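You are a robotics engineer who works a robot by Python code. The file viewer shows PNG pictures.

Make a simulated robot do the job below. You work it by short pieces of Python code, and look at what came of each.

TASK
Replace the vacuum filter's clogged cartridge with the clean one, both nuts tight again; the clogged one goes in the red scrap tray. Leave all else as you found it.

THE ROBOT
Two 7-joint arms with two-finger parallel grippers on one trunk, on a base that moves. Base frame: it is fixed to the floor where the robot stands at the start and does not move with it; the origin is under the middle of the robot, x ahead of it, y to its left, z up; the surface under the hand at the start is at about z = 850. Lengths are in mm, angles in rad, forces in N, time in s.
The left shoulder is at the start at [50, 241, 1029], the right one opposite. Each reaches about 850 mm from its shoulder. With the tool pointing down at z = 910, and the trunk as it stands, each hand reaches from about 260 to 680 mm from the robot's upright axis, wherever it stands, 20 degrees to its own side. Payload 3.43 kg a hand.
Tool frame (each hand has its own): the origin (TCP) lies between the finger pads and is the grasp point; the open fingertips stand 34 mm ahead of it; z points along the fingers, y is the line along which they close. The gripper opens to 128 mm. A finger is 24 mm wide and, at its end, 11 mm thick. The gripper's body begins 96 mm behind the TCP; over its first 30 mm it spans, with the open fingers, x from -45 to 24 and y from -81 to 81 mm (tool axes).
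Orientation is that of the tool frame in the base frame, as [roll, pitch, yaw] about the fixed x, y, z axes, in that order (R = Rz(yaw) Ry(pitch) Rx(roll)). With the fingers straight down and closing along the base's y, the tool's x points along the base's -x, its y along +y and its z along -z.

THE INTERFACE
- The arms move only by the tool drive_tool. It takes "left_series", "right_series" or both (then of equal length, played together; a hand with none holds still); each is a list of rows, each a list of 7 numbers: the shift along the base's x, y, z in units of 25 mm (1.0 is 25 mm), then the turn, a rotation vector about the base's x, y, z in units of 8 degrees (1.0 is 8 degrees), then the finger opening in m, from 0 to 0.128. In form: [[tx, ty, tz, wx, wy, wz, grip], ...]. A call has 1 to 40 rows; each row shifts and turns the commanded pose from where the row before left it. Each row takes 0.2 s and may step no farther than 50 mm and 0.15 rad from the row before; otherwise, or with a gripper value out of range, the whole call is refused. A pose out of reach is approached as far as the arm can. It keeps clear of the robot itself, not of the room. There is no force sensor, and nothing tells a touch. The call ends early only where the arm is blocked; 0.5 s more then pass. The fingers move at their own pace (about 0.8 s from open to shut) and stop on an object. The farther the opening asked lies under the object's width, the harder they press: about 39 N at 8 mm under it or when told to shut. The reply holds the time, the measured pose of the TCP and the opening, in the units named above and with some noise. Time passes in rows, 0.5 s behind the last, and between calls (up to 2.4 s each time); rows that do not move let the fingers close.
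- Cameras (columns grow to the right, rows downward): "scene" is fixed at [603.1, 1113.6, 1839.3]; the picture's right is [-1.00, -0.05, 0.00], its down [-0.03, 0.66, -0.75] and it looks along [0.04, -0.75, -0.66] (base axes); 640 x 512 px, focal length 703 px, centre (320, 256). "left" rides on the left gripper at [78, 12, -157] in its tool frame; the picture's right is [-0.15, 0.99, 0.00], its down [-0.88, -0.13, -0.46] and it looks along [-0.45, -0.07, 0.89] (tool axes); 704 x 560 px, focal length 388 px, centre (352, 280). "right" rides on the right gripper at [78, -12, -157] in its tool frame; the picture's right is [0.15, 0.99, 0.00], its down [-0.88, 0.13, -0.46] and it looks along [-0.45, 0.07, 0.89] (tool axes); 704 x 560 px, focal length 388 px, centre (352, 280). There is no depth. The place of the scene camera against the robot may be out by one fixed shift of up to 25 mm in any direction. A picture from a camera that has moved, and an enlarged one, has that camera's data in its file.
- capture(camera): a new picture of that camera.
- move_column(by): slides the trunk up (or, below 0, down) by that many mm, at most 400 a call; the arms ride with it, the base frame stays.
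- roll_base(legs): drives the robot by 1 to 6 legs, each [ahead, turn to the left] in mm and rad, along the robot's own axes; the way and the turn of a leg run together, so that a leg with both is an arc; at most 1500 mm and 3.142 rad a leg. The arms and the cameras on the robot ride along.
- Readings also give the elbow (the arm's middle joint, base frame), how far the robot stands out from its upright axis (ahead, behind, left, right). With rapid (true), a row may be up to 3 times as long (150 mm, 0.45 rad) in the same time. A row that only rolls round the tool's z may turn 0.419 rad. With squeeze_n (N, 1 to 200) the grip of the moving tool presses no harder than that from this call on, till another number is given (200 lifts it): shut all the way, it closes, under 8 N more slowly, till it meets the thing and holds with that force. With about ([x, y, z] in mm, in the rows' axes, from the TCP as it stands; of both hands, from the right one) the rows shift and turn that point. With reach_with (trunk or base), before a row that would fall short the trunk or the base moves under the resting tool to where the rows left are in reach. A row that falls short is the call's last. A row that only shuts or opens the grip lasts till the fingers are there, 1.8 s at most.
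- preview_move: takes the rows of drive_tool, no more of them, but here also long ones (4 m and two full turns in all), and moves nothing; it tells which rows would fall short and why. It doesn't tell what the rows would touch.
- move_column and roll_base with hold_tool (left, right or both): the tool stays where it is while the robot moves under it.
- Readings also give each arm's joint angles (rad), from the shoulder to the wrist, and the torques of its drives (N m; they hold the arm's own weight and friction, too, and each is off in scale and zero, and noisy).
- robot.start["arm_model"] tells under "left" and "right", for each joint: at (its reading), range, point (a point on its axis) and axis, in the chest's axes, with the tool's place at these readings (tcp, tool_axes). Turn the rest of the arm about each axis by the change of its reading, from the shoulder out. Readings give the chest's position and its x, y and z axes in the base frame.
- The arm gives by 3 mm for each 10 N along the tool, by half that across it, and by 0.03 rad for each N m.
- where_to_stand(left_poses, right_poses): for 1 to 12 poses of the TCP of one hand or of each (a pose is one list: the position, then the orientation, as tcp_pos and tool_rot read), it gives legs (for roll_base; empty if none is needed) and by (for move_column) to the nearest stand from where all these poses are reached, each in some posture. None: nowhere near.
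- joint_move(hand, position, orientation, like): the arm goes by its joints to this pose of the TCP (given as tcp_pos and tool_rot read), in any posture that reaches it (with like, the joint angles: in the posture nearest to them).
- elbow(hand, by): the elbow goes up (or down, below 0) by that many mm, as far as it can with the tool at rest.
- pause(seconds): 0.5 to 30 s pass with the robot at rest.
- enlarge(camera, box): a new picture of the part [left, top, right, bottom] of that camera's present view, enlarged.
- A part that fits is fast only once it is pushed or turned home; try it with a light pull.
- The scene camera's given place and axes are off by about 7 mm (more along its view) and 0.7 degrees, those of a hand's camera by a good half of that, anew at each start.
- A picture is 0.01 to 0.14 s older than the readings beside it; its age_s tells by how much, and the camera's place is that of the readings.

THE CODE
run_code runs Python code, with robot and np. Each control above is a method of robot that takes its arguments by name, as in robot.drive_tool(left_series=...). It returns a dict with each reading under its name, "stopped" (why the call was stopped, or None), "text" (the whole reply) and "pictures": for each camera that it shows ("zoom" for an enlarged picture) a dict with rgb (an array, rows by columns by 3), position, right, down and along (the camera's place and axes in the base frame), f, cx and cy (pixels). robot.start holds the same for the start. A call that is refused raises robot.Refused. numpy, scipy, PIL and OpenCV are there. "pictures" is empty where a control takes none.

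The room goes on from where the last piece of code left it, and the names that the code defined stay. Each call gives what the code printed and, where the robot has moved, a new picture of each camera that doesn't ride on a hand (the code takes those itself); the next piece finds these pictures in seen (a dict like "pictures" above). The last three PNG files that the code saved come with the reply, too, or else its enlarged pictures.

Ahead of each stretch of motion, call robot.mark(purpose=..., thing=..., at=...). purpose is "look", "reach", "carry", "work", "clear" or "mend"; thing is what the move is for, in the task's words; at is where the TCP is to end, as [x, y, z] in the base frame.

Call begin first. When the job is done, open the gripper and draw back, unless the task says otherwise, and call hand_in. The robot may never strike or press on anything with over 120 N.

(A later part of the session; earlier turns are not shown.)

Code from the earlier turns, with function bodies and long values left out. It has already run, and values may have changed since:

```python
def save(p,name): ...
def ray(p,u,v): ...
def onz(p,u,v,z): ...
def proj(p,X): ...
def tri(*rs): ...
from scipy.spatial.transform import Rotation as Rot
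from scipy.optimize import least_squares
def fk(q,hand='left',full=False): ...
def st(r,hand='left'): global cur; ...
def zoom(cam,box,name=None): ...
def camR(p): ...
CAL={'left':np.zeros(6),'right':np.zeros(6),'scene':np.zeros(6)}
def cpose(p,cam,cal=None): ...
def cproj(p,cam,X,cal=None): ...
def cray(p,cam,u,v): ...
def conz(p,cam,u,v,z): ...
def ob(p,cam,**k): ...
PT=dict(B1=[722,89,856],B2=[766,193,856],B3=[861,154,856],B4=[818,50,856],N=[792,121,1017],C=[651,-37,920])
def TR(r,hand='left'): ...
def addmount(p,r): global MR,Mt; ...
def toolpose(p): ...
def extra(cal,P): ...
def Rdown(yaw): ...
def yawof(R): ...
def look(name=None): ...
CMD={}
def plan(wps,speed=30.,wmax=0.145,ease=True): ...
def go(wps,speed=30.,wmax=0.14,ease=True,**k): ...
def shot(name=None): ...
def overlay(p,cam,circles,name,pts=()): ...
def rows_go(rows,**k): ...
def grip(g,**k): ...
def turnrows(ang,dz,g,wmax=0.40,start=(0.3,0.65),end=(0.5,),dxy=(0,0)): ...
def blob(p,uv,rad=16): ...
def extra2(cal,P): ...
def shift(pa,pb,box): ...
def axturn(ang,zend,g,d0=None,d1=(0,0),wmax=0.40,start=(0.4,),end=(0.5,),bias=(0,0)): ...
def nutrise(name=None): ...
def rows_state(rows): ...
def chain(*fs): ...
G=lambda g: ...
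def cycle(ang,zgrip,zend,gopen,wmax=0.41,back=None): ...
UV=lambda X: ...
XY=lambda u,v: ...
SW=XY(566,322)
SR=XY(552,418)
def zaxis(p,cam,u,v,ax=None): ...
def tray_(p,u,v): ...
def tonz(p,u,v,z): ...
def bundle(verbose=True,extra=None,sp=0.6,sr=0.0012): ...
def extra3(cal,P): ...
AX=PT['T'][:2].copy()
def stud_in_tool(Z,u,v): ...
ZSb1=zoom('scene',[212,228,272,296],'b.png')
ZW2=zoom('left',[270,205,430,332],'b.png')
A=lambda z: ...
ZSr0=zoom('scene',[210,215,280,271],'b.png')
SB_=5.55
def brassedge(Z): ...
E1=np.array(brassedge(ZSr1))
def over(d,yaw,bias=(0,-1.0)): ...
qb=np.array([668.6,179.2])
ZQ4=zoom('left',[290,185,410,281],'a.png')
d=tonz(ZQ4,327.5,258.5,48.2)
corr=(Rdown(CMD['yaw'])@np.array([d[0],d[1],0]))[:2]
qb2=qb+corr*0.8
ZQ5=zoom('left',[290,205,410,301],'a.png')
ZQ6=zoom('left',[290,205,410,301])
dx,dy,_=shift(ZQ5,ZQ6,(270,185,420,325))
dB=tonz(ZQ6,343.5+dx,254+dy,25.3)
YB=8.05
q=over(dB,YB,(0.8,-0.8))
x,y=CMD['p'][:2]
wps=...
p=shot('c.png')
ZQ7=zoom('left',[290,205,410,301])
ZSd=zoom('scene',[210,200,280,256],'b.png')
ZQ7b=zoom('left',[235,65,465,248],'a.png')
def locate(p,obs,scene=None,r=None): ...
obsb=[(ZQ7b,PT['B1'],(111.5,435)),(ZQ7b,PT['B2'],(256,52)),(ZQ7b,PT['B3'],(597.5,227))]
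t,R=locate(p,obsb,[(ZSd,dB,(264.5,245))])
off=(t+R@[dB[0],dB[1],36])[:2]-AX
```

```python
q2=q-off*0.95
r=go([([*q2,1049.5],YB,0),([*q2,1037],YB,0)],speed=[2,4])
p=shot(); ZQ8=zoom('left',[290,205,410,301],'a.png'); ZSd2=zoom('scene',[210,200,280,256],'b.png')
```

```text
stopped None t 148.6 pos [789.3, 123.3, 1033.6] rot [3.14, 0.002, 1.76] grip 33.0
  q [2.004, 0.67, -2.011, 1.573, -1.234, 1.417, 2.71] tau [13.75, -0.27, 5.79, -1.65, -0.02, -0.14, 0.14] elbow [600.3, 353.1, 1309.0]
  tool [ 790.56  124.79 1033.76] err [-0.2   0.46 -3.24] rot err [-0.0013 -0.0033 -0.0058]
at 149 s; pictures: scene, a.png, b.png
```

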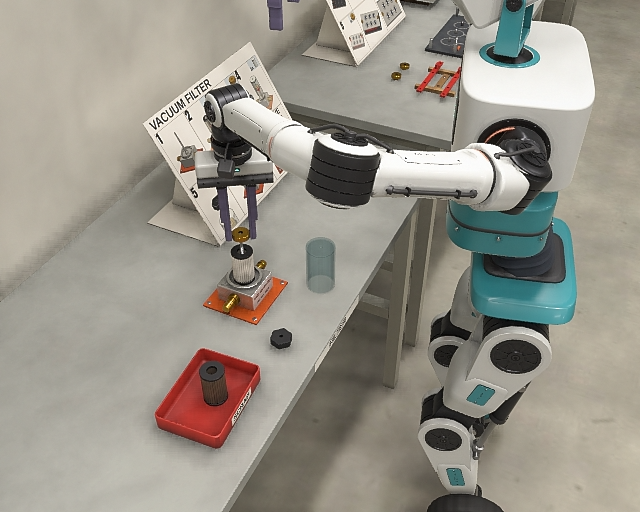

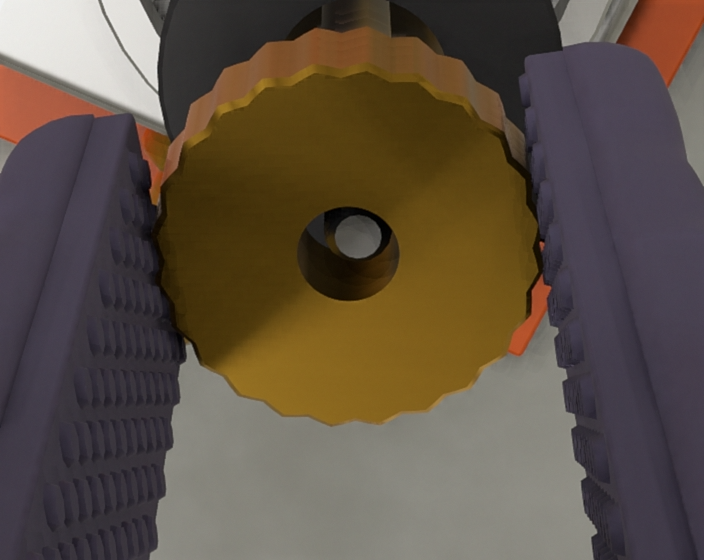

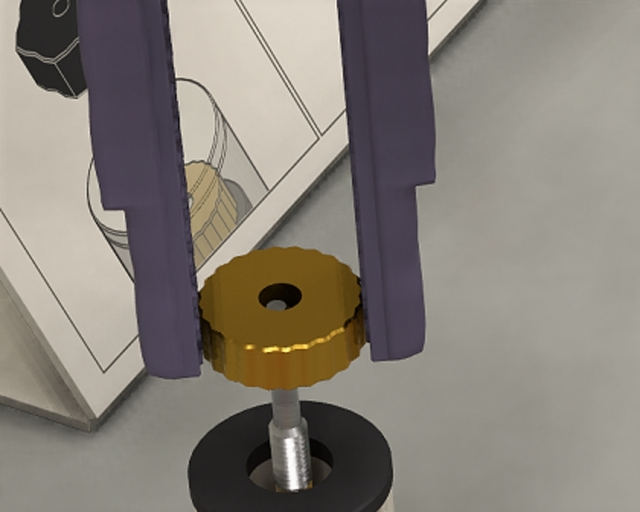

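```python
s=stud_in_tool(ZQ8,358,237); corr=(Rdown(YB)@np.array([s[0]-dB[0],s[1]-dB[1],0]))[:2]; print(s,corr)
q3=q2+corr*0.8
r=go([([*q3,1016],YB,0),([*q3,1007],YB,0)],speed=[8,3.2])
p=shot(); ZQ9=zoom('left',[290,205,410,301],'a.png'); ZSr=zoom('scene',[210,215,280,271],'b.png')
print('rise',1.1+(E1-brassedge(ZSr))/3.8, q3-AX)
```

```text
[ 0.38642192  0.91696049 27.96296314] [0.81295651 0.55932089]
stopped None t 150.3 pos [791.4, 123.9, 1004.9] rot [3.136, 0.007, 1.759] grip 32.9
  q [1.957, 0.677, -2.028, 1.59, -1.272, 1.361, 2.719] tau [11.99, -0.12, 4.36, -0.72, 0.17, 0.67, 0.12] elbow [604.1, 356.6, 1295.8]
  tool [ 791.49  124.78 1005.94] err [ 0.09  0.01 -1.06] rot err [-0.0039 -0.0044 -0.0063]
rise [4.82368421 4.95087719] [0.28289915 0.25614973]
at 150 s; pictures: scene, a.png, b.png
```

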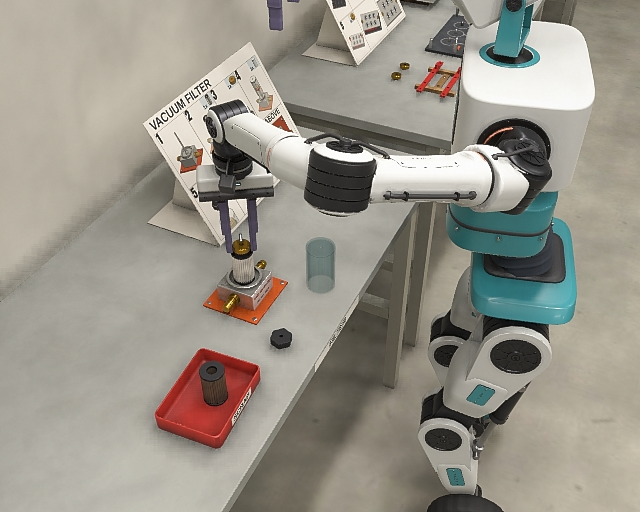

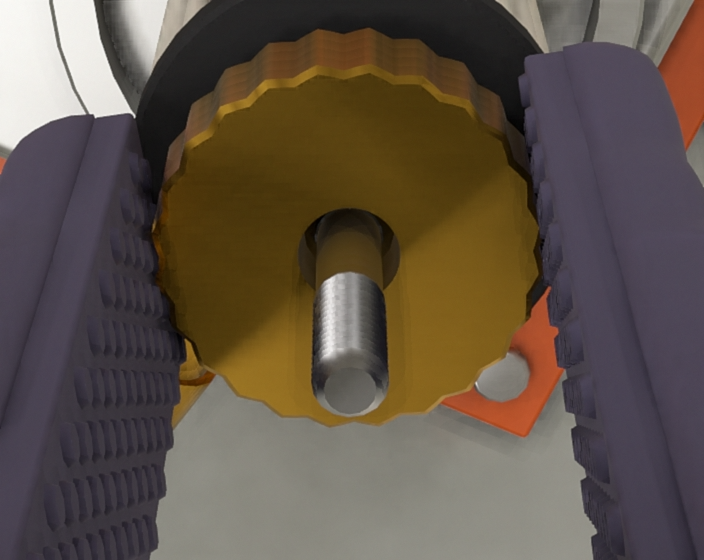

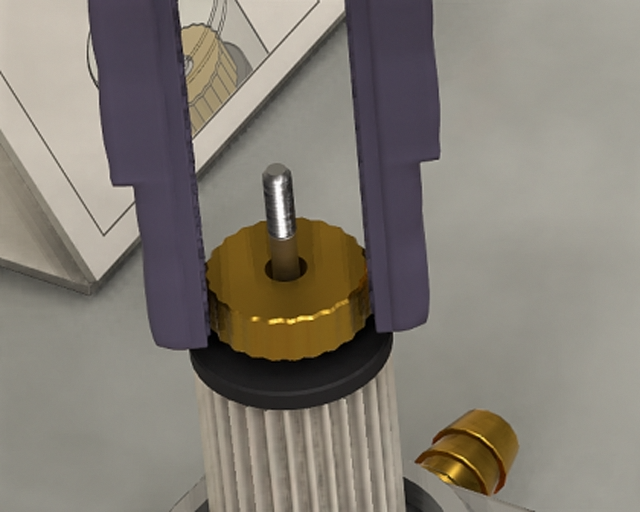

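```python
BIAS=(0.2,-0.2)
robot.mark(purpose='work',thing='brass nut (screw on)',at=[*AX,1001])
r=rows_go(axturn(-SB_,1005.4,0,d1=dB[:2],bias=BIAS,start=(0.25,0.5,0.75),wmax=0.40))
p=shot(); ZQ10=zoom('left',[290,205,410,301],'a.png'); ZSr=zoom('scene',[210,215,280,271],'b.png')
E0=np.array(brassedge(ZSr0)); print('rise',(E0-brassedge(ZSr))/3.8)
```

```text
stopped None t 153.9 pos [790.3, 124.1, 1004.1] rot [-3.14, 0.002, 2.499] grip 32.9
  q [1.745, 0.723, -1.721, 1.583, -1.44, 1.534, -2.791] tau [11.93, -0.94, 5.64, -0.26, 0.11, -0.26, 0.05] elbow [611.7, 363.8, 1244.6]
  tool [ 791.37  124.15 1003.89] err [ 0.06 -0.16 -1.51] rot err [-0.0024 -0.0006 -0.0017]
rise [4.01973684 3.71052632]
at 154 s; pictures: scene, a.png, b.png
```

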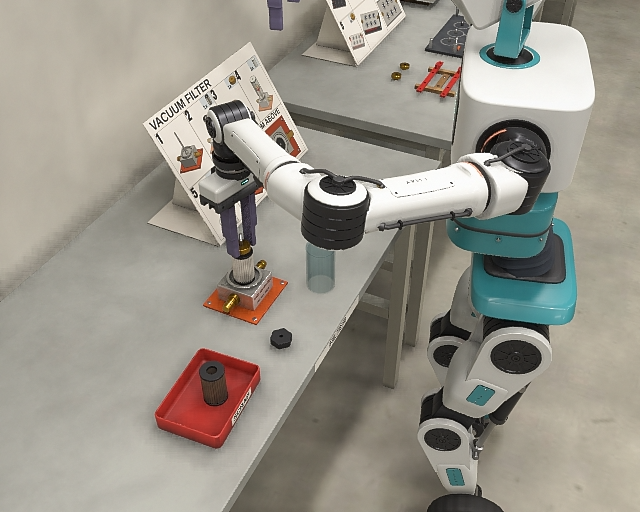

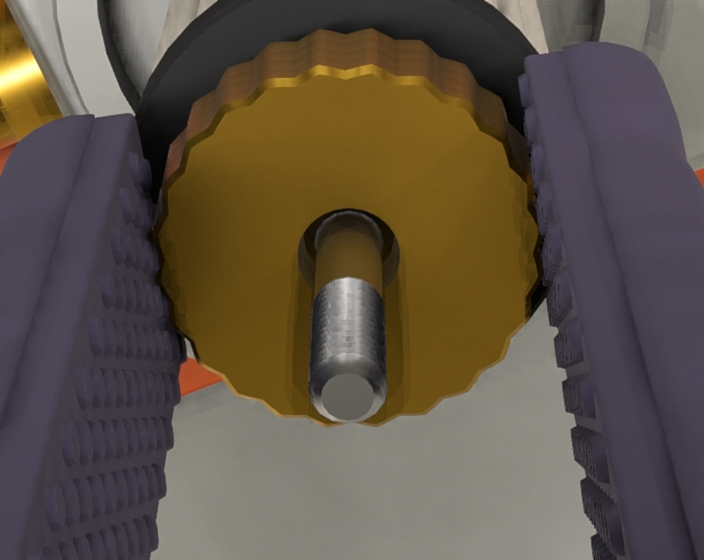

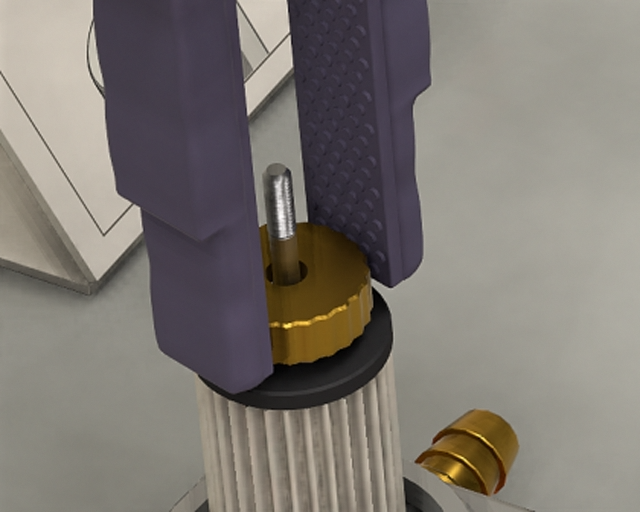

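```python
rise=3.8
for i in range(3):
    r=rows_go(cycle(-SB_,1003.4+rise,1003.4+rise-1.3,44))
    p=shot(); ZSr=zoom('scene',[210,215,280,271],'b.png')
    m=(E0-brassedge(ZSr))/3.8; new=m.mean(); print('rise',m)
    dev=new-(rise-1.1); rise-=1.1
    if abs(dev)>0.4 or r['stopped']: break
ZQ10=zoom('left',[290,205,410,301],'a.png')
```

```text
stopped None t 162.3 pos [790.5, 123.0, 1004.1] rot [3.141, 0.004, 2.499] grip 33.0
  q [1.735, 0.726, -1.71, 1.587, -1.45, 1.534, -2.787] tau [12.53, 1.05, 5.54, -0.11, 0.21, 0.79, 0.05] elbow [609.9, 365.7, 1246.6]
  tool [ 791.21  124.13 1003.88] err [-0.11 -0.18 -2.02] rot err [-0.0024 -0.0022 -0.0017]
rise [2.98026316 2.5745614 ]
stopped None t 170.2 pos [791.3, 123.8, 1001.3] rot [3.14, 0.004, 2.493] grip 32.2
  q [1.752, 0.724, -1.733, 1.587, -1.438, 1.524, -2.793] tau [11.64, 0.81, 5.0, 0.0, 0.23, 0.73, 0.05] elbow [608.0, 362.8, 1248.9]
  tool [ 790.54  124.43 1002.11] err [-0.78  0.12 -2.69] rot err [-0.0034 -0.0038 -0.0057]
rise [1.86842105 1.51315789]
stopped None t 178.3 pos [789.8, 123.9, 1001.1] rot [3.141, 0.0, 2.491] grip 33.2
  q [1.74, 0.724, -1.721, 1.583, -1.442, 1.532, -2.798] tau [12.01, 1.16, 4.9, -0.95, -0.21, 0.64, 0.02] elbow [612.2, 363.6, 1244.5]
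  tool [ 790.47  124.39 1001.25] err [-0.85  0.07 -2.45] rot err [-0.0008  0.0001 -0.0084]
rise [0.95394737 0.5       ]
at 178 s; pictures: scene, b.png, a.png
```

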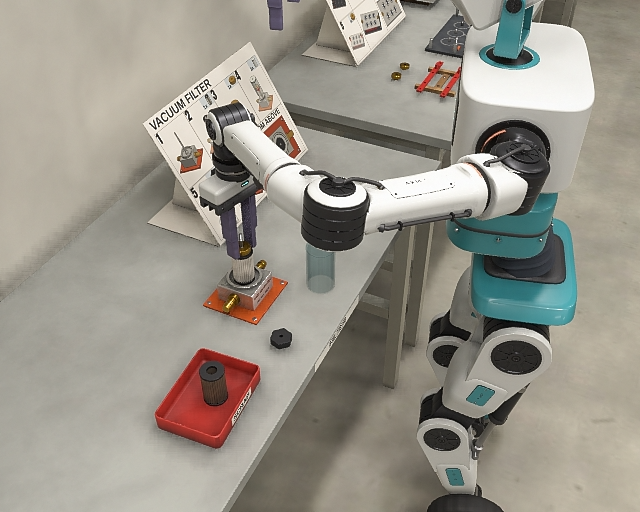

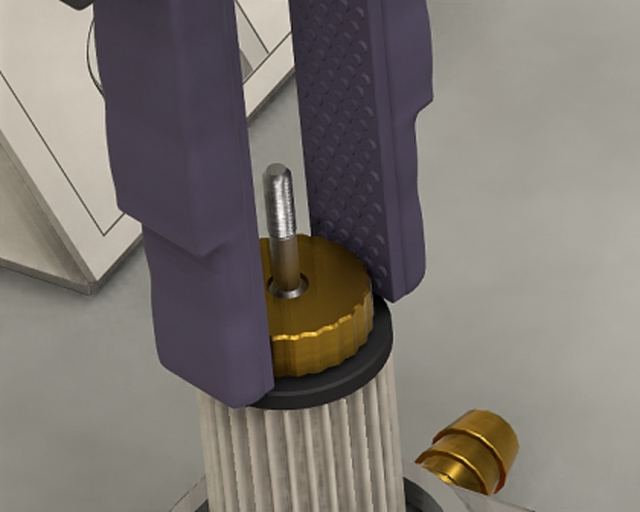

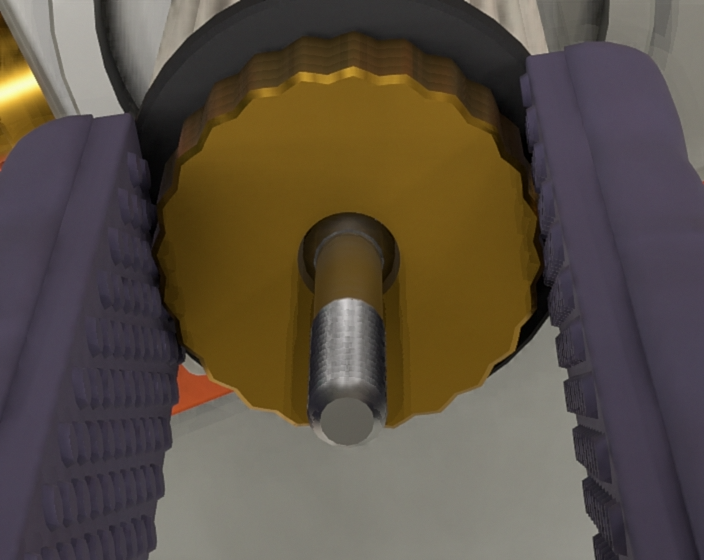

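```python
def knurl(Z,c=None,z=24.5):
    """phase of the 24 knurls in the tool frame (deg), from the far rim"""
    return None
r=rows_go(cycle(-1.7,1004.0,1003.6,44,back=4.5))
p=shot(); ZT0=zoom('left',[290,205,410,301],'a.png')
for i in range(8):
    r=rows_go(axturn(-0.3,CMD['p'][2]-0.06,0,bias=BIAS,start=(1,1),end=(),wmax=0.15))
    tq=r['left_joint torques'][6]; lag=(r['left_tool_rot'][2]-CMD['yaw']+np.pi)%(2*np.pi)-np.pi
    print('turned',round(1.7+0.3*(i+1),2),'tq',tq,'lag',round(lag,3))
    if tq<-0.15 or r['stopped']: break
p=shot(); ZT1=zoom('left',[290,205,410,301],'b.png'); ZSr=zoom('scene',[210,215,280,271],'c.png')
print('rise',1.1+(E1-brassedge(ZSr))/3.8,(E0-brassedge(ZSr))/3.8)
```

```text
stopped None t 184.1 pos [790.8, 124.5, 999.2] rot [3.14, 0.0, -0.99] grip 32.2
  q [1.826, 0.709, -1.84, 1.581, -1.377, 1.47, -0.005] tau [14.09, 0.04, 6.84, -1.23, 0.05, 0.04, 0.05] elbow [610.0, 359.5, 1259.7]
  tool [ 791.14  125.82 1001.05] err [-0.18  1.5  -2.55] rot err [-0.0005  0.0002 -0.0053]
stopped None t 184.8 pos [791.0, 124.5, 999.2] rot [-3.141, -0.001, -1.285] grip 32.2
  q [1.819, 0.71, -1.836, 1.581, -1.382, 1.47, -0.3] tau [13.28, -0.91, 6.1, -0.14, 0.36, 0.23, 0.12] elbow [610.2, 364.5, 1262.9]
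turned 2.0 tq 0.12 lag -0.002
stopped None t 185.5 pos [791.2, 124.6, 999.1] rot [3.14, -0.002, -1.585] grip 32.2
  q [1.803, 0.712, -1.813, 1.581, -1.396, 1.482, -0.597] tau [12.92, -1.41, 6.77, -0.06, 0.71, -0.18, 0.05] elbow [610.4, 360.6, 1260.0]
turned 2.3 tq 0.05 lag -0.002
stopped None t 186.3 pos [791.0, 124.3, 999.4] rot [3.14, 0.002, -1.882] grip 32.2
  q [1.787, 0.714, -1.791, 1.581, -1.408, 1.496, -0.892] tau [13.86, -0.93, 6.84, -0.58, 0.51, 0.37, 0.03] elbow [608.5, 365.2, 1257.3]
turned 2.6 tq 0.03 lag 0.001
stopped None t 187.1 pos [791.2, 124.1, 999.4] rot [3.14, 0.002, -2.181] grip 32.2
  q [1.789, 0.714, -1.792, 1.581, -1.41, 1.494, -1.19] tau [13.83, -0.34, 6.93, -0.05, 0.45, 0.26, -0.02] elbow [608.5, 365.2, 1257.3]
turned 2.9 tq -0.02 lag 0.002
stopped None t 187.9 pos [791.7, 123.4, 998.6] rot [-3.139, 0.003, -2.474] grip 32.2
  q [1.775, 0.721, -1.772, 1.59, -1.422, 1.499, -1.48] tau [13.84, 0.54, 6.47, -0.21, 0.26, 0.78, -0.28] elbow [610.0, 369.9, 1252.5]
turned 3.2 tq -0.28 lag 0.009
  tool [790.89 124.43 999.64] err [-0.42  0.11 -3.66] rot err [-0.0003 -0.0043  0.0063]
Traceback (most recent call last):
  File "code69", line 13, in <module>
    print('rise',1.1+(E1-brassedge(ZSr))/3.8,(E0-brassedge(ZSr))/3.8)
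                         ~~~~~~~~~^^^^^
  File "code45", line 5, in brassedge
    top=np.mean([np.nonzero(m[:,c])[0].min() for c in range(305,345)])
                 ~~~~~~~~~~~~~~~~~~~~~~~~~^^
ValueError: zero-size array to reduction operation minimum which has no identity
at 188 s; pictures: scene, a.png, b.png, c.png
```

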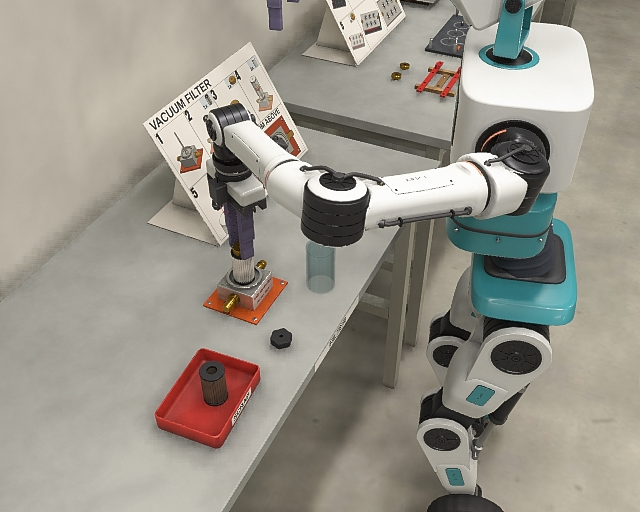

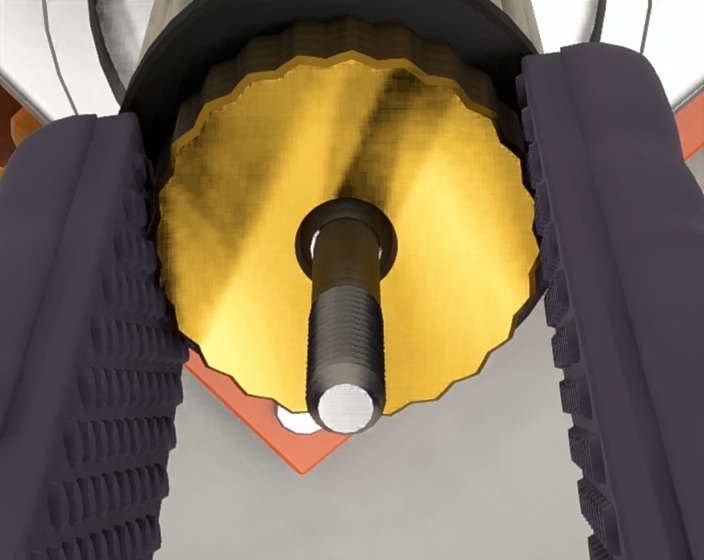

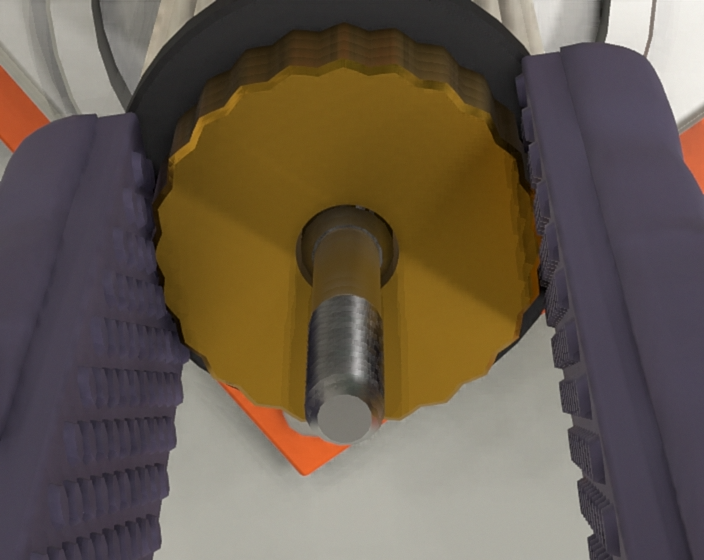

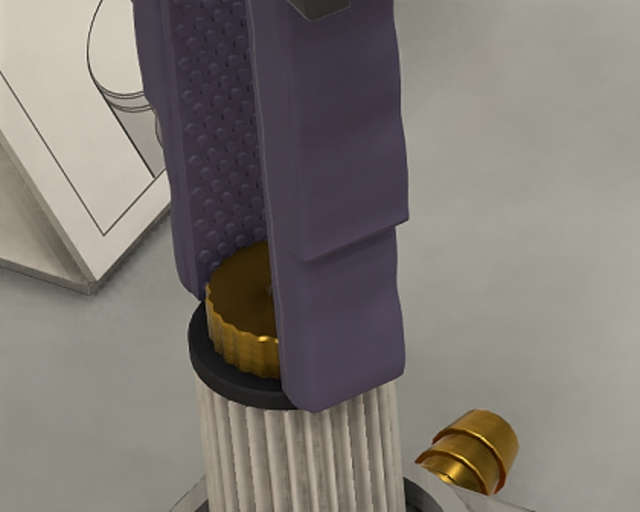

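```python
from scipy import ndimage as ni
def toolproj(Z,X):
    Rc=MR@Rot.from_rotvec(CAL['left'][3:]).as_matrix(); oc=Mt+MR@CAL['left'][:3]
    w=(np.array(X)-oc)@Rc
    return np.stack([Z['cx']+Z['f']*w[...,0]/w[...,2],Z['cy']+Z['f']*w[...,1]/w[...,2]],-1)
def knurl(Z,zb=35.0,show=False):
    im=np.asarray(Z['rgb']).astype(float); m=((im[...,0]-im[...,2])/(im.sum(2)+30)>0.14).astype(float)
    a=np.radians(np.linspace(-48,48,200)); rr=np.arange(13,20,0.05)
    X=np.stack([rr[None]*np.cos(a)[:,None],rr[None]*np.sin(a)[:,None],zb+0*rr[None]*a[:,None]],-1)
    uv=toolproj(Z,X); s=ni.map_coordinates(m,[uv[...,1],uv[...,0]],order=1); R_=13+s.sum(1)*0.05
    R_=R_-np.polyval(np.polyfit(a,R_,3),a)
    if show: print([(n,round(abs((R_*np.exp(-1j*n*a)).mean()),3)) for n in range(18,32,2)])
    return np.degrees(np.angle((R_*np.exp(1j*24*a)).mean()))/24
print(knurl(ZT0,show=True),knurl(ZT1,show=True))
for i in range(3):
    r=rows_go(axturn(-0.12,CMD['p'][2],0,bias=BIAS,start=(1,1),end=(),wmax=0.15))
    tq=r['left_joint torques'][6]; lag=(r['left_tool_rot'][2]-CMD['yaw']+np.pi)%(2*np.pi)-np.pi
    ZT2=zoom('left',[290,205,410,301],'a.png')
    print('tq',tq,'lag',round(lag,3),'knurl',knurl(ZT2))
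    if tq<-0.7 or r['stopped']: break
```

```text
[(18, np.float64(0.026)), (20, np.float64(0.069)), (22, np.float64(0.034)), (24, np.float64(0.111)), (26, np.float64(0.161)), (28, np.float64(0.077)), (30, np.float64(0.026))]
[(18, np.float64(0.021)), (20, np.float64(0.033)), (22, np.float64(0.045)), (24, np.float64(0.133)), (26, np.float64(0.114)), (28, np.float64(0.02)), (30, np.float64(0.029))]
-4.115829005993238 -7.2156309864005665
stopped None t 188.6 pos [791.6, 123.3, 998.8] rot [-3.138, 0.0, -2.592] grip 32.3
  q [1.768, 0.719, -1.763, 1.583, -1.422, 1.506, -1.6] tau [13.19, -0.44, 6.12, -0.27, 0.23, 0.75, -0.46] elbow [609.1, 363.4, 1251.5]
tq -0.46 lag 0.011 knurl 5.295643885974586
stopped None t 189.3 pos [790.2, 123.2, 1000.5] rot [-3.136, 0.0, -2.713] grip 32.6
  q [1.763, 0.724, -1.754, 1.59, -1.429, 1.508, -1.716] tau [13.02, 0.35, 5.87, -0.3, 0.15, 0.75, -0.41] elbow [610.6, 363.1, 1249.2]
tq -0.41 lag 0.01 knurl 0.5342395875731053
stopped None t 189.9 pos [790.3, 123.3, 1000.6] rot [-3.139, 0.003, -2.832] grip 32.9
  q [1.758, 0.723, -1.747, 1.59, -1.433, 1.513, -1.836] tau [13.73, 0.94, 6.25, -0.97, 0.03, 0.67, -0.23] elbow [609.4, 363.7, 1249.2]
tq -0.23 lag 0.011 knurl -6.330812455734949
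at 190 s; pictures: scene, a.png
```

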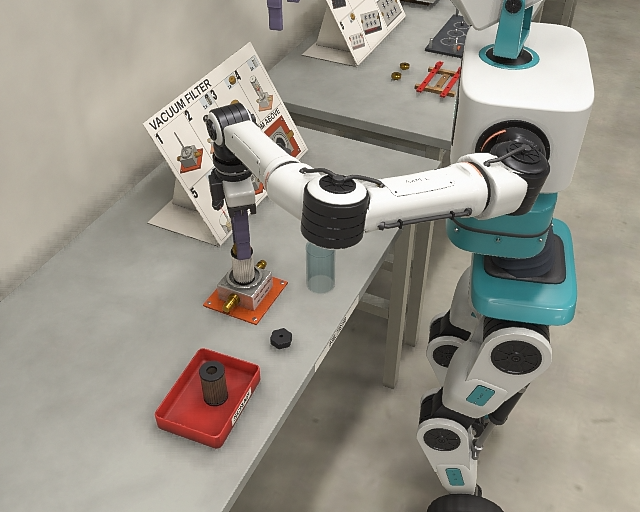

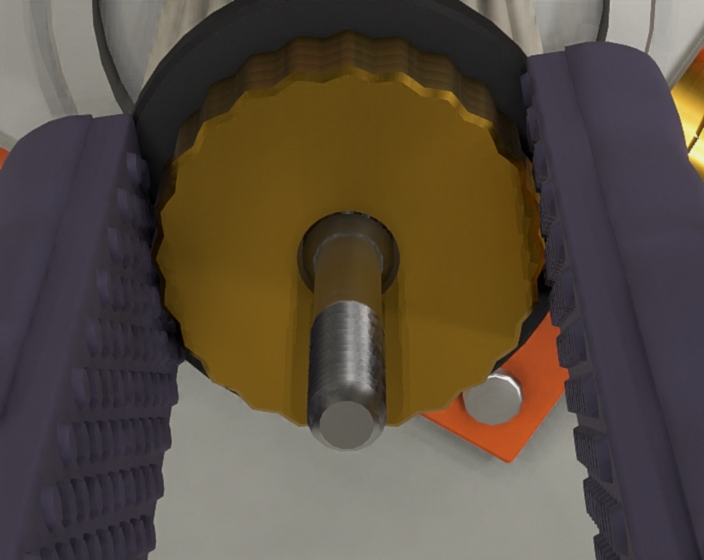

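```python
robot.mark(purpose='clear',thing='brass nut',at=[*AX,1046])
r=grip(50)
robot.mark(purpose='reach',thing='bowl',at=[*SW,940])
x,y=CMD['p'][:2]; Y0=CMD['yaw']; print(Y0)
qw=np.array([645.6,85.0]); YW=4.3
wps=[([x,y,1048],Y0+0.1,56),([*(0.55*AX+0.45*SW),1050],Y0+0.45,68),([*(0.05*AX+0.95*SW),1015],YW-0.05,78),([*qw,992],YW,78)]
r=go(wps,speed=[22,28,30,18],wmax=0.145)
p=shot('c.png'); ZW4=zoom('left',[270,160,430,287],'a.png'); ZSb2=zoom('scene',[212,228,272,296],'b.png')
print('vs original',shift(ZSb1,ZSb2,(248,95,388,215)))
```

```text
stopped None t 190.7 pos [790.7, 125.6, 1001.2] rot [-3.138, 0.0, -2.845] grip 50.1
  q [1.758, 0.726, -1.745, 1.59, -1.431, 1.517, -1.847] tau [13.91, -0.33, 6.27, -0.77, 0.09, -0.01, 0.07] elbow [607.8, 365.5, 1248.9]
3.439999999999997
stopped None t 193.8 pos [646.4, 85.4, 990.2] rot [-3.14, 0.004, -1.985] grip 78.0
  q [1.838, 0.77, -1.812, 2.135, -1.436, 1.429, -0.504] tau [10.32, 0.15, 5.37, -0.95, 0.03, -0.07, 0.08] elbow [598.0, 377.7, 1265.9]
  tool [646.6   87.06 990.52] err [ 1.    2.06 -1.48] rot err [ 0.0033 -0.0011 -0.0003]
vs original (np.float32(-0.11355591), np.float32(-0.0046844482), 0.9166496396064758)
at 194 s; pictures: scene, c.png, a.png, b.png
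```

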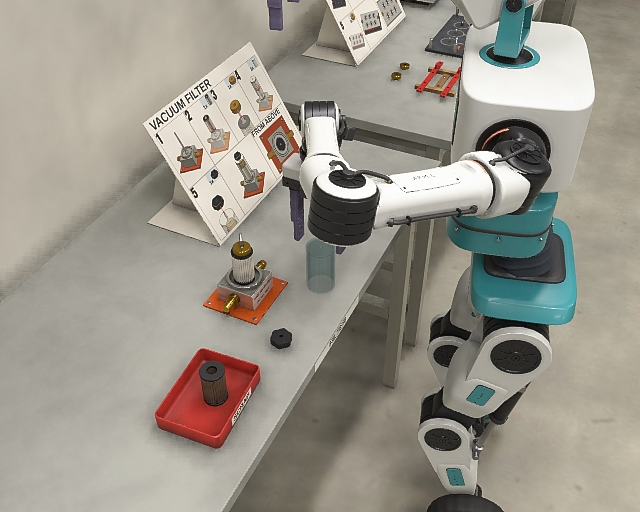

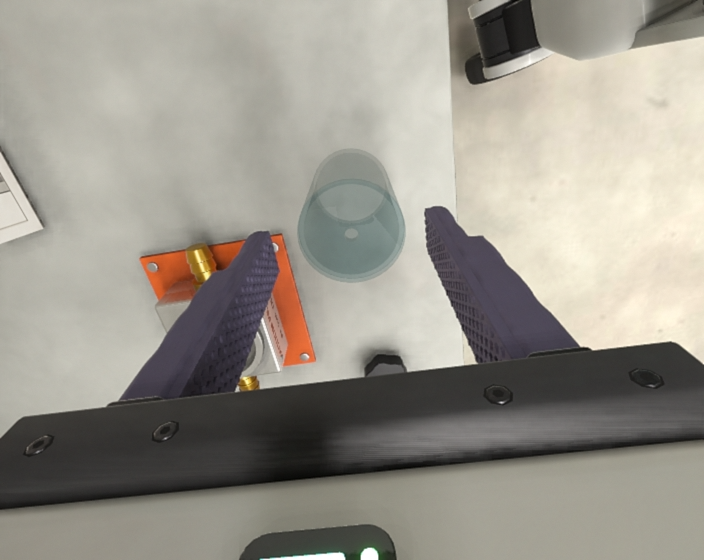

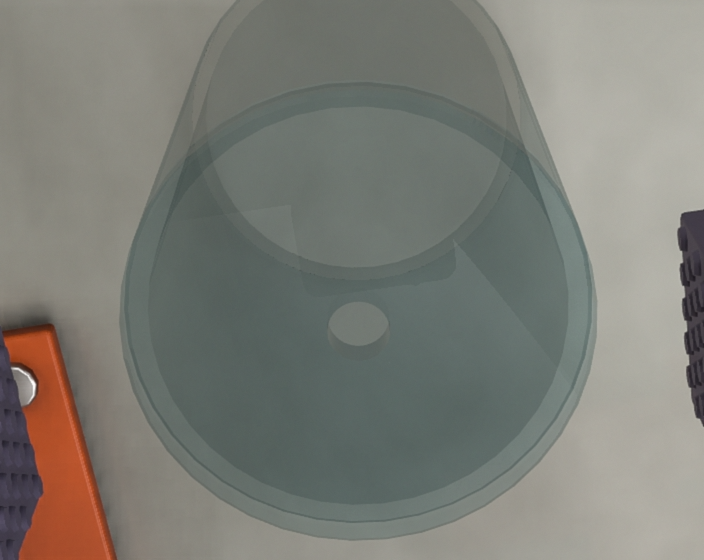

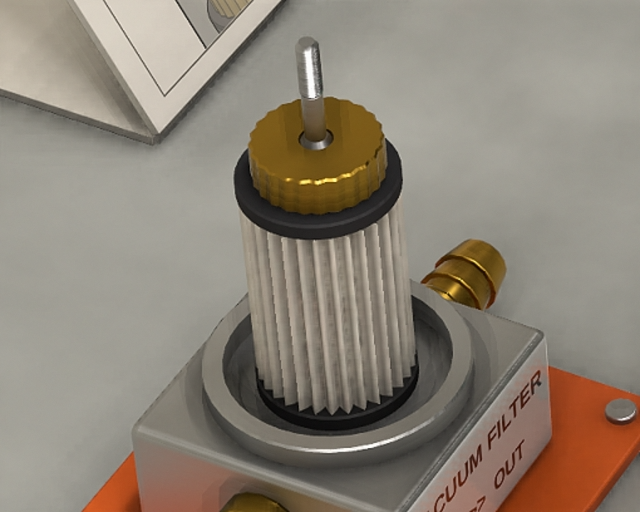

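```python
d=tonz(ZW4,358.5,332,990.4-948.2); corr=(Rdown(CMD['yaw'])@np.array([d[0],d[1],0]))[:2]; print(d,corr)
qw2=qw+corr*0.8
r=go([([*qw2,941.2],YW,72)],speed=18)
r=grip(0); p=shot('c.png'); ZW5=zoom('left',[270,205,430,332],'a.png'); ZW5b=zoom('left',[275,150,425,345],'b.png')
print(tonz(ZW2,347,329,-8.4))
```

```text
[ 0.40570409  1.26858827 42.2       ] [-1.32484322  0.13675686]
stopped None t 195.4 pos [644.8, 85.3, 938.8] rot [3.141, 0.004, -1.985] grip 76.2
  q [1.742, 0.754, -1.89, 2.133, -1.571, 1.337, -0.478] tau [10.68, -0.16, 5.33, -0.12, 0.01, -0.07, 0.12] elbow [603.6, 373.2, 1247.0]
stopped None t 196.3 pos [644.7, 85.3, 938.7] rot [3.137, 0.005, -1.985] grip 56.8
  q [1.742, 0.754, -1.892, 2.133, -1.571, 1.339, -0.478] tau [10.82, 0.03, 5.45, -0.17, 0.03, -0.11, 0.1] elbow [603.6, 373.2, 1247.0]
  tool [643.97  85.48 938.57] err [-0.57  0.37 -2.63] rot err [ 0.003   0.002  -0.0008]
[-0.07286846 -0.06914824 -8.4       ]
at 196 s; pictures: scene, c.png, a.png, b.png
```

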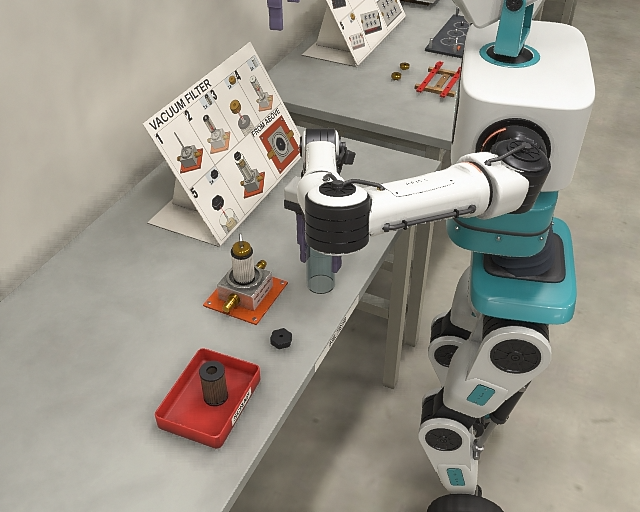

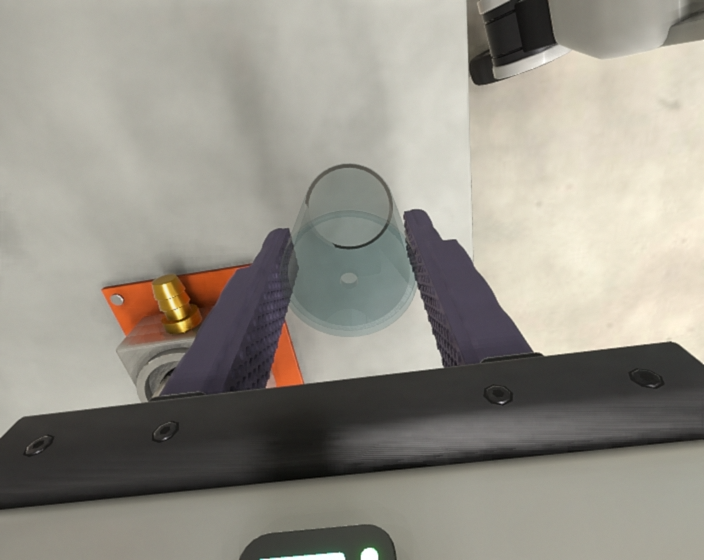

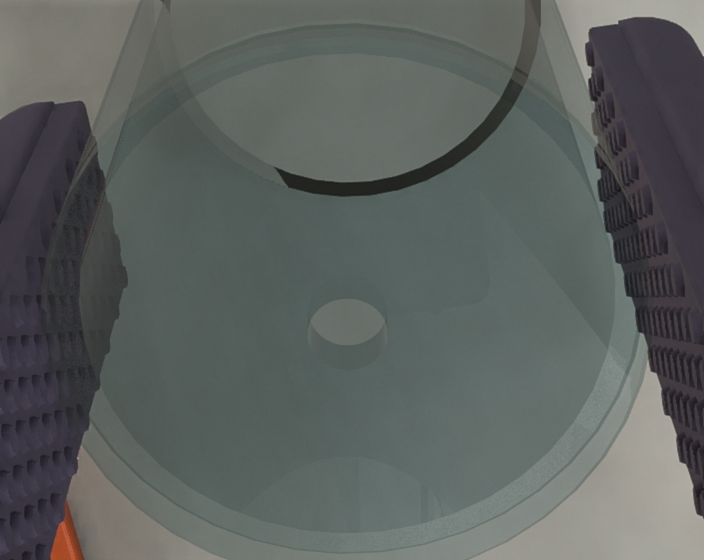

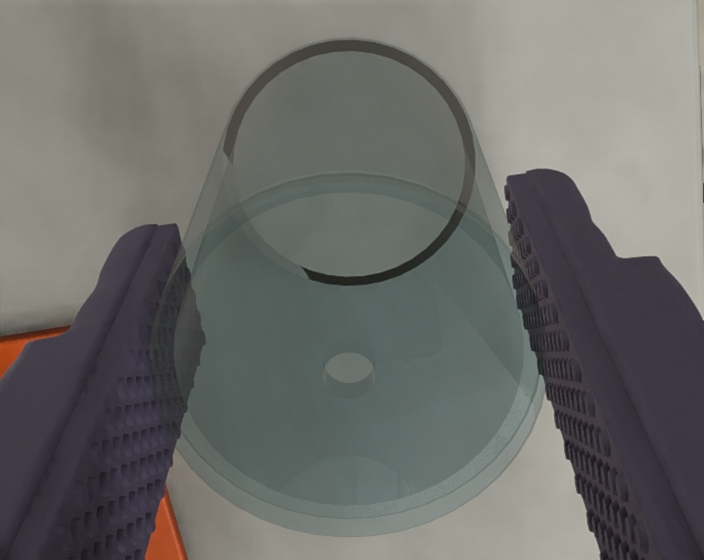

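```python
dW=tonz(ZW5,347.5,334,-9.1); print(dW)
YW2=5.0; q=over(dW,YW2,(0.3,-0.8))
robot.mark(purpose='carry',thing='bowl onto the filter',at=[*q,984])
x,y=CMD['p'][:2]
wps=[([x,y,985],4.35,0),([*(0.25*AX+0.75*SW),1090],4.65,0),([*(0.72*AX+0.28*SW),1124],4.88,0),([*q,1120],YW2,0),([*q,1104],YW2,0)]
r=go(wps,speed=[20,30,28,22,10],wmax=0.145)
p=shot('c.png'); ZW6=zoom('left',[235,75,465,258],'a.png'); ZSw2=zoom('scene',[180,160,310,270],'b.png')
for n in ('B1','B2','B3','B4','T'): print(n,cproj(ZW6,'left',PT[n]).round(1))
```

```text
[-0.25642539 -0.04624869 -9.1       ]
stopped None t 199.6 pos [790.6, 123.3, 1099.6] rot [-3.14, 0.006, -1.287] grip 56.8
  q [1.981, 0.67, -1.773, 1.494, -1.26, 1.658, -0.337] tau [13.45, -0.43, 5.97, -1.52, -0.01, -0.19, 0.11] elbow [601.9, 352.9, 1304.8]
  tool [ 790.89  124.51 1098.53] err [-0.56  1.06 -5.47] rot err [ 0.0047 -0.0011 -0.0026]
B1 [579.6 195.3]
B2 [396.3 482.5]
B3 [135.6 337.7]
B4 [297.7  12.1]
T [349.8 406.3]
at 200 s; pictures: scene, c.png, a.png, b.png
```

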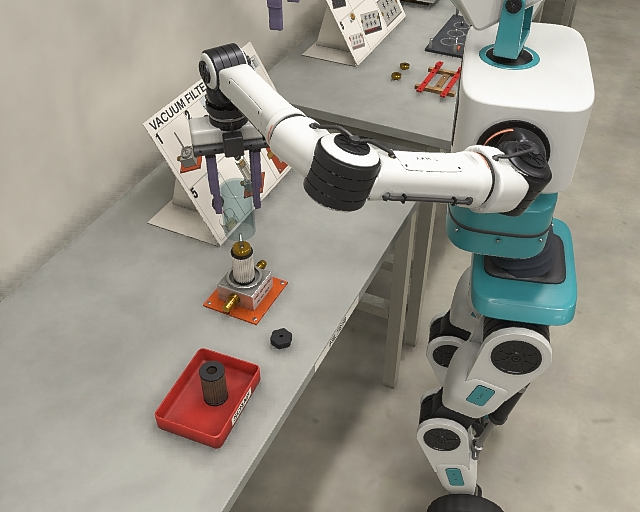

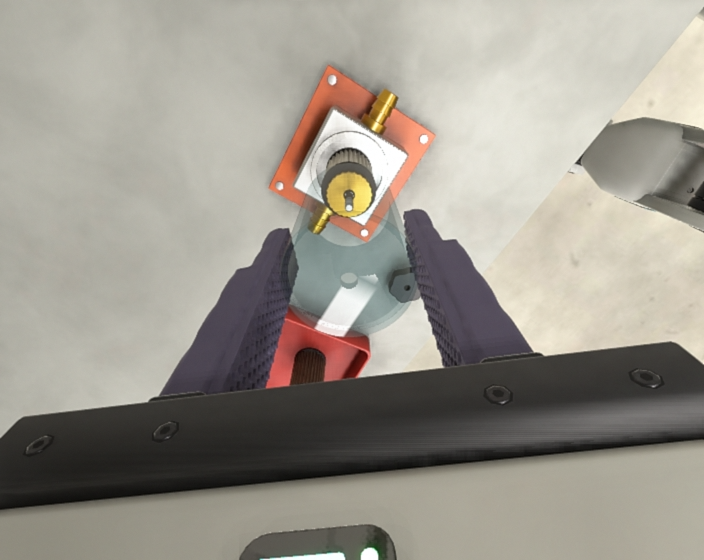

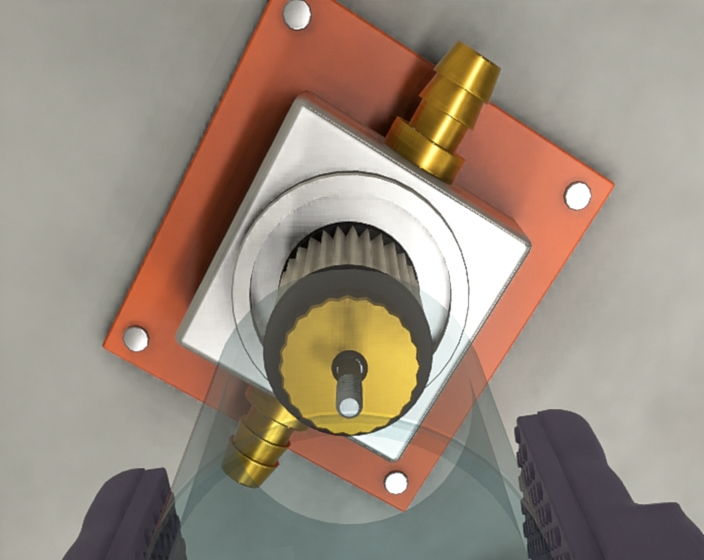

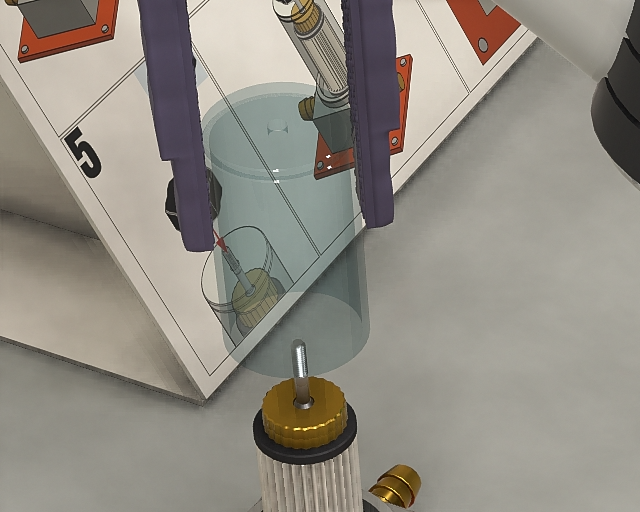

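```python
r=go([([*q,1009],YW2,0)],speed=16)
p=shot(); ZW7=zoom('left',[300,235,400,315],'a.png'); ZSw3=zoom('scene',[210,205,280,261],'b.png')
print(cproj(ZW7,'left',PT['T']), toolproj(ZW7,dW))
```

```text
stopped None t 201.3 pos [791.2, 123.5, 1007.3] rot [-3.14, 0.006, -1.287] grip 56.8
  q [1.836, 0.702, -1.843, 1.578, -1.372, 1.477, -0.302] tau [13.4, -0.14, 6.13, -1.39, -0.04, -0.17, 0.06] elbow [610.0, 360.1, 1268.4]
  tool [ 790.59  124.27 1005.76] err [-0.86  0.81 -3.24] rot err [ 0.0049 -0.0018 -0.006 ]
[336.53470703 252.21385067] [344.81961273 320.25243688]
at 201 s; pictures: scene, a.png, b.png
```

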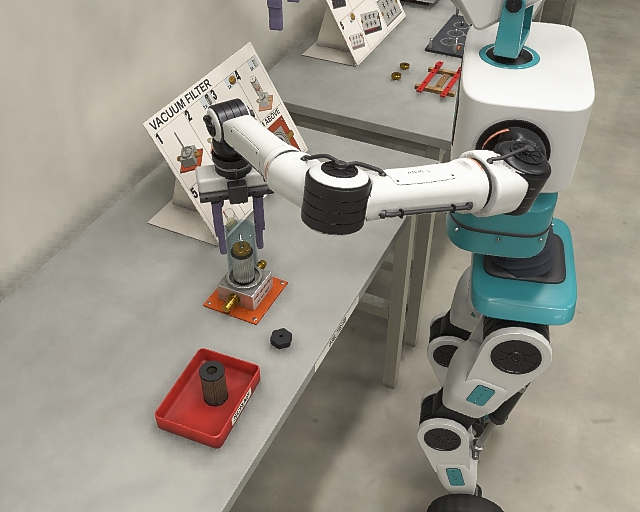

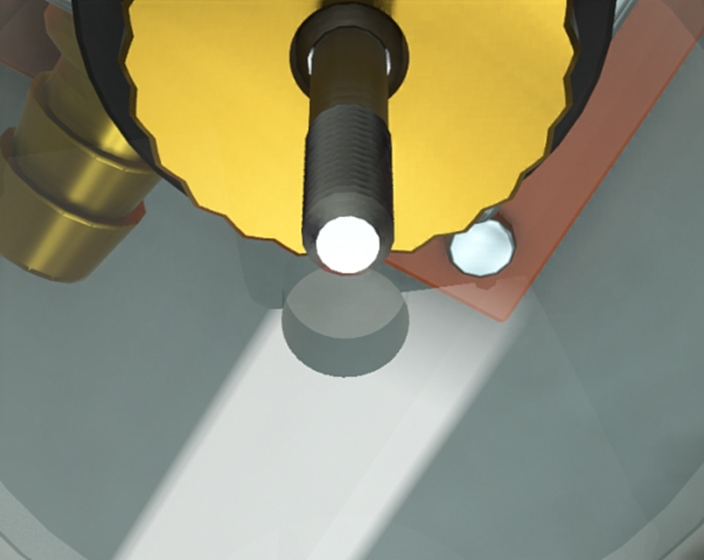

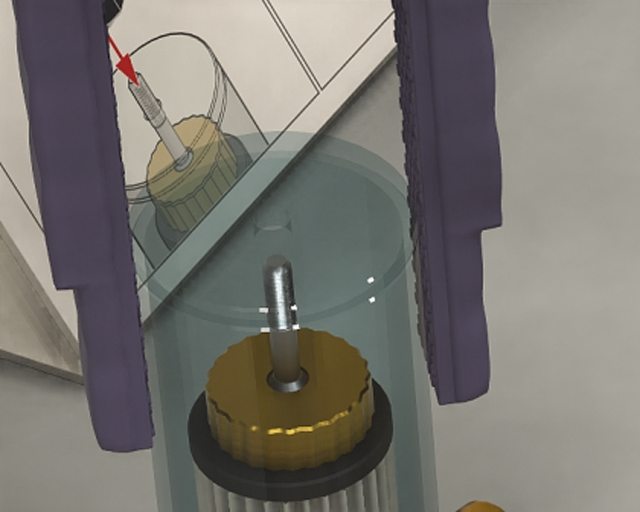

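```python
s=stud_in_tool(ZW7,348,244); corr=(Rdown(YW2)@np.array([s[0]-dW[0],s[1]-dW[1],0]))[:2]; print(s,corr)
q2=q+corr*0.7
r=go([([*q2,996],YW2,0)],speed=4.4)
p=shot(); ZW8=zoom('left',[300,235,400,315],'c.png')
ok=abs(cur['left_tcp_pos'][2]-993.3)<2.6 and cur['left_joint torques'][0]>12
print(ok)
if ok:
    r=go([([*q2,984],YW2,0)],speed=4)
    p=shot(); ZW9=zoom('left',[270,205,430,332],'a.png'); ZSw4=zoom('scene',[200,222,290,302],'b.png')
```

```text
[0.0070965  0.17087015 0.81151993] [-0.13344932 -0.31428594]
stopped None t 202.5 pos [792.0, 122.3, 992.9] rot [3.142, 0.006, -1.287] grip 56.8
  q [1.812, 0.702, -1.852, 1.58, -1.389, 1.452, -0.3] tau [14.0, 0.24, 6.11, -0.84, -0.04, -0.15, 0.08] elbow [609.8, 358.8, 1261.6]
  tool [792.12 124.59 991.88] err [ 0.77  1.36 -4.12] rot err [ 0.0048 -0.0007 -0.0033]
True
stopped None t 203.5 pos [791.5, 122.5, 988.8] rot [-3.138, -0.002, -1.289] grip 56.8
  q [1.803, 0.705, -1.85, 1.58, -1.396, 1.442, -0.302] tau [5.87, -1.26, 2.22, -0.12, -0.06, -1.31, 0.12] elbow [610.3, 362.4, 1258.6]
  tool [790.65 124.39 990.14] err [-0.7   1.15  6.14] rot err [ 0.0011 -0.0027 -0.0048]
at 204 s; pictures: scene, c.png, a.png, b.png
```

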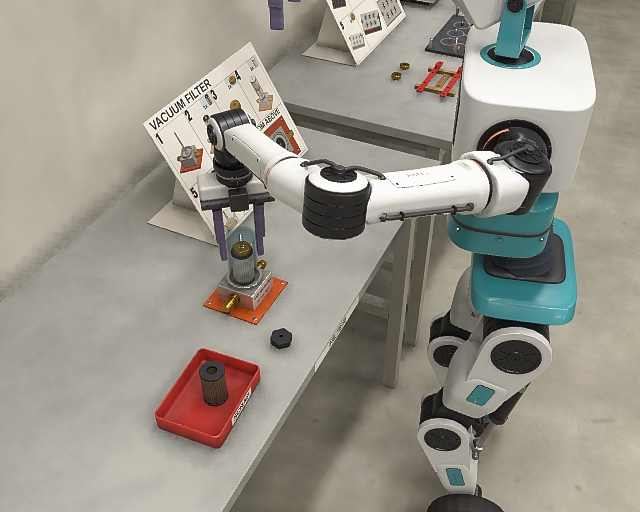

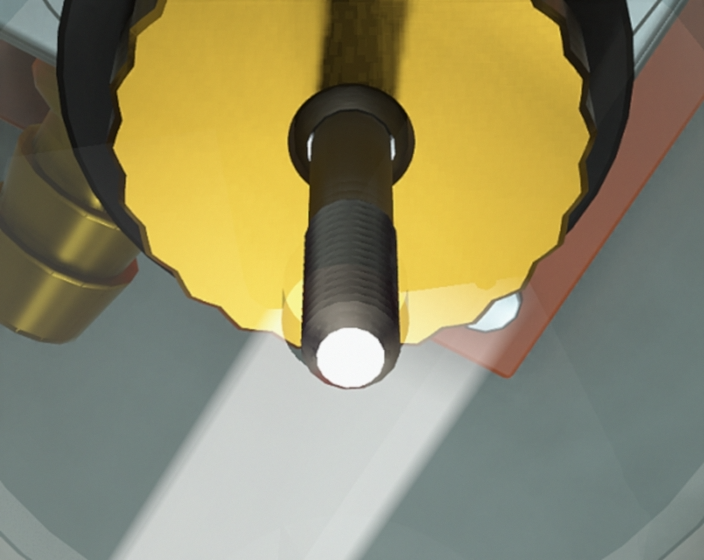

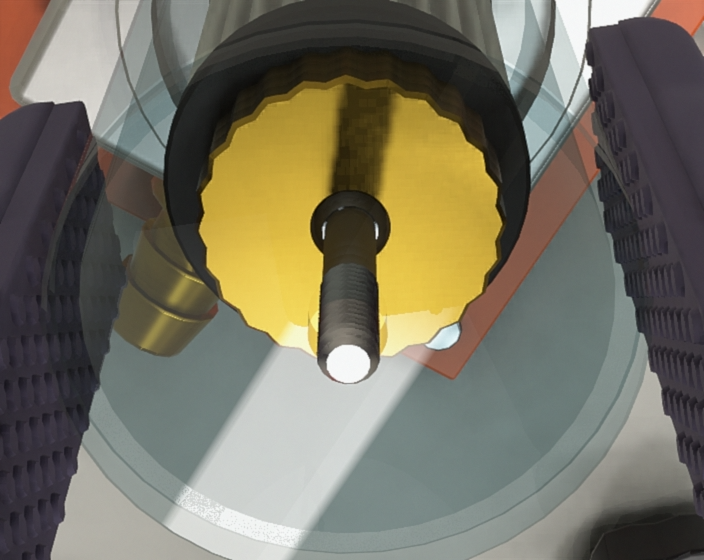

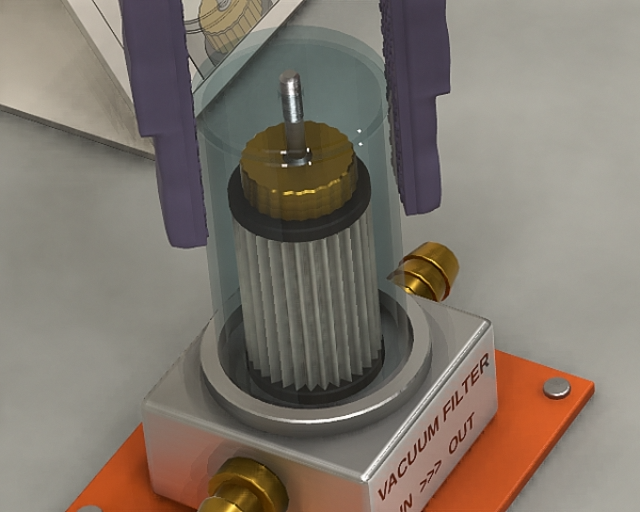

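```python
ZW10=zoom('left',[285,145,415,249],'a.png'); ZSw5=zoom('scene',[222,258,268,295],'b.png'); ZRw=zoom('right',[535,155,605,220],'c.png')
print('bowl bottom in tool',tonz(ZW5b,349,162,88.7))
for uv in [(349,39),(349,286),(223,160),(475,160)]: print(tonz(ZW5b,*uv,88.7))
```

```text
bowl bottom in tool [ 2.54146399  0.1072781  88.7       ]
[29.09261874  4.11749614 88.7       ]
[-27.19179043  -4.38355609  88.7       ]
[  7.13827697 -27.69722427  88.7       ]
[-1.15157553 28.07610776 88.7       ]
at 204 s; pictures: a.png, b.png, c.png
```

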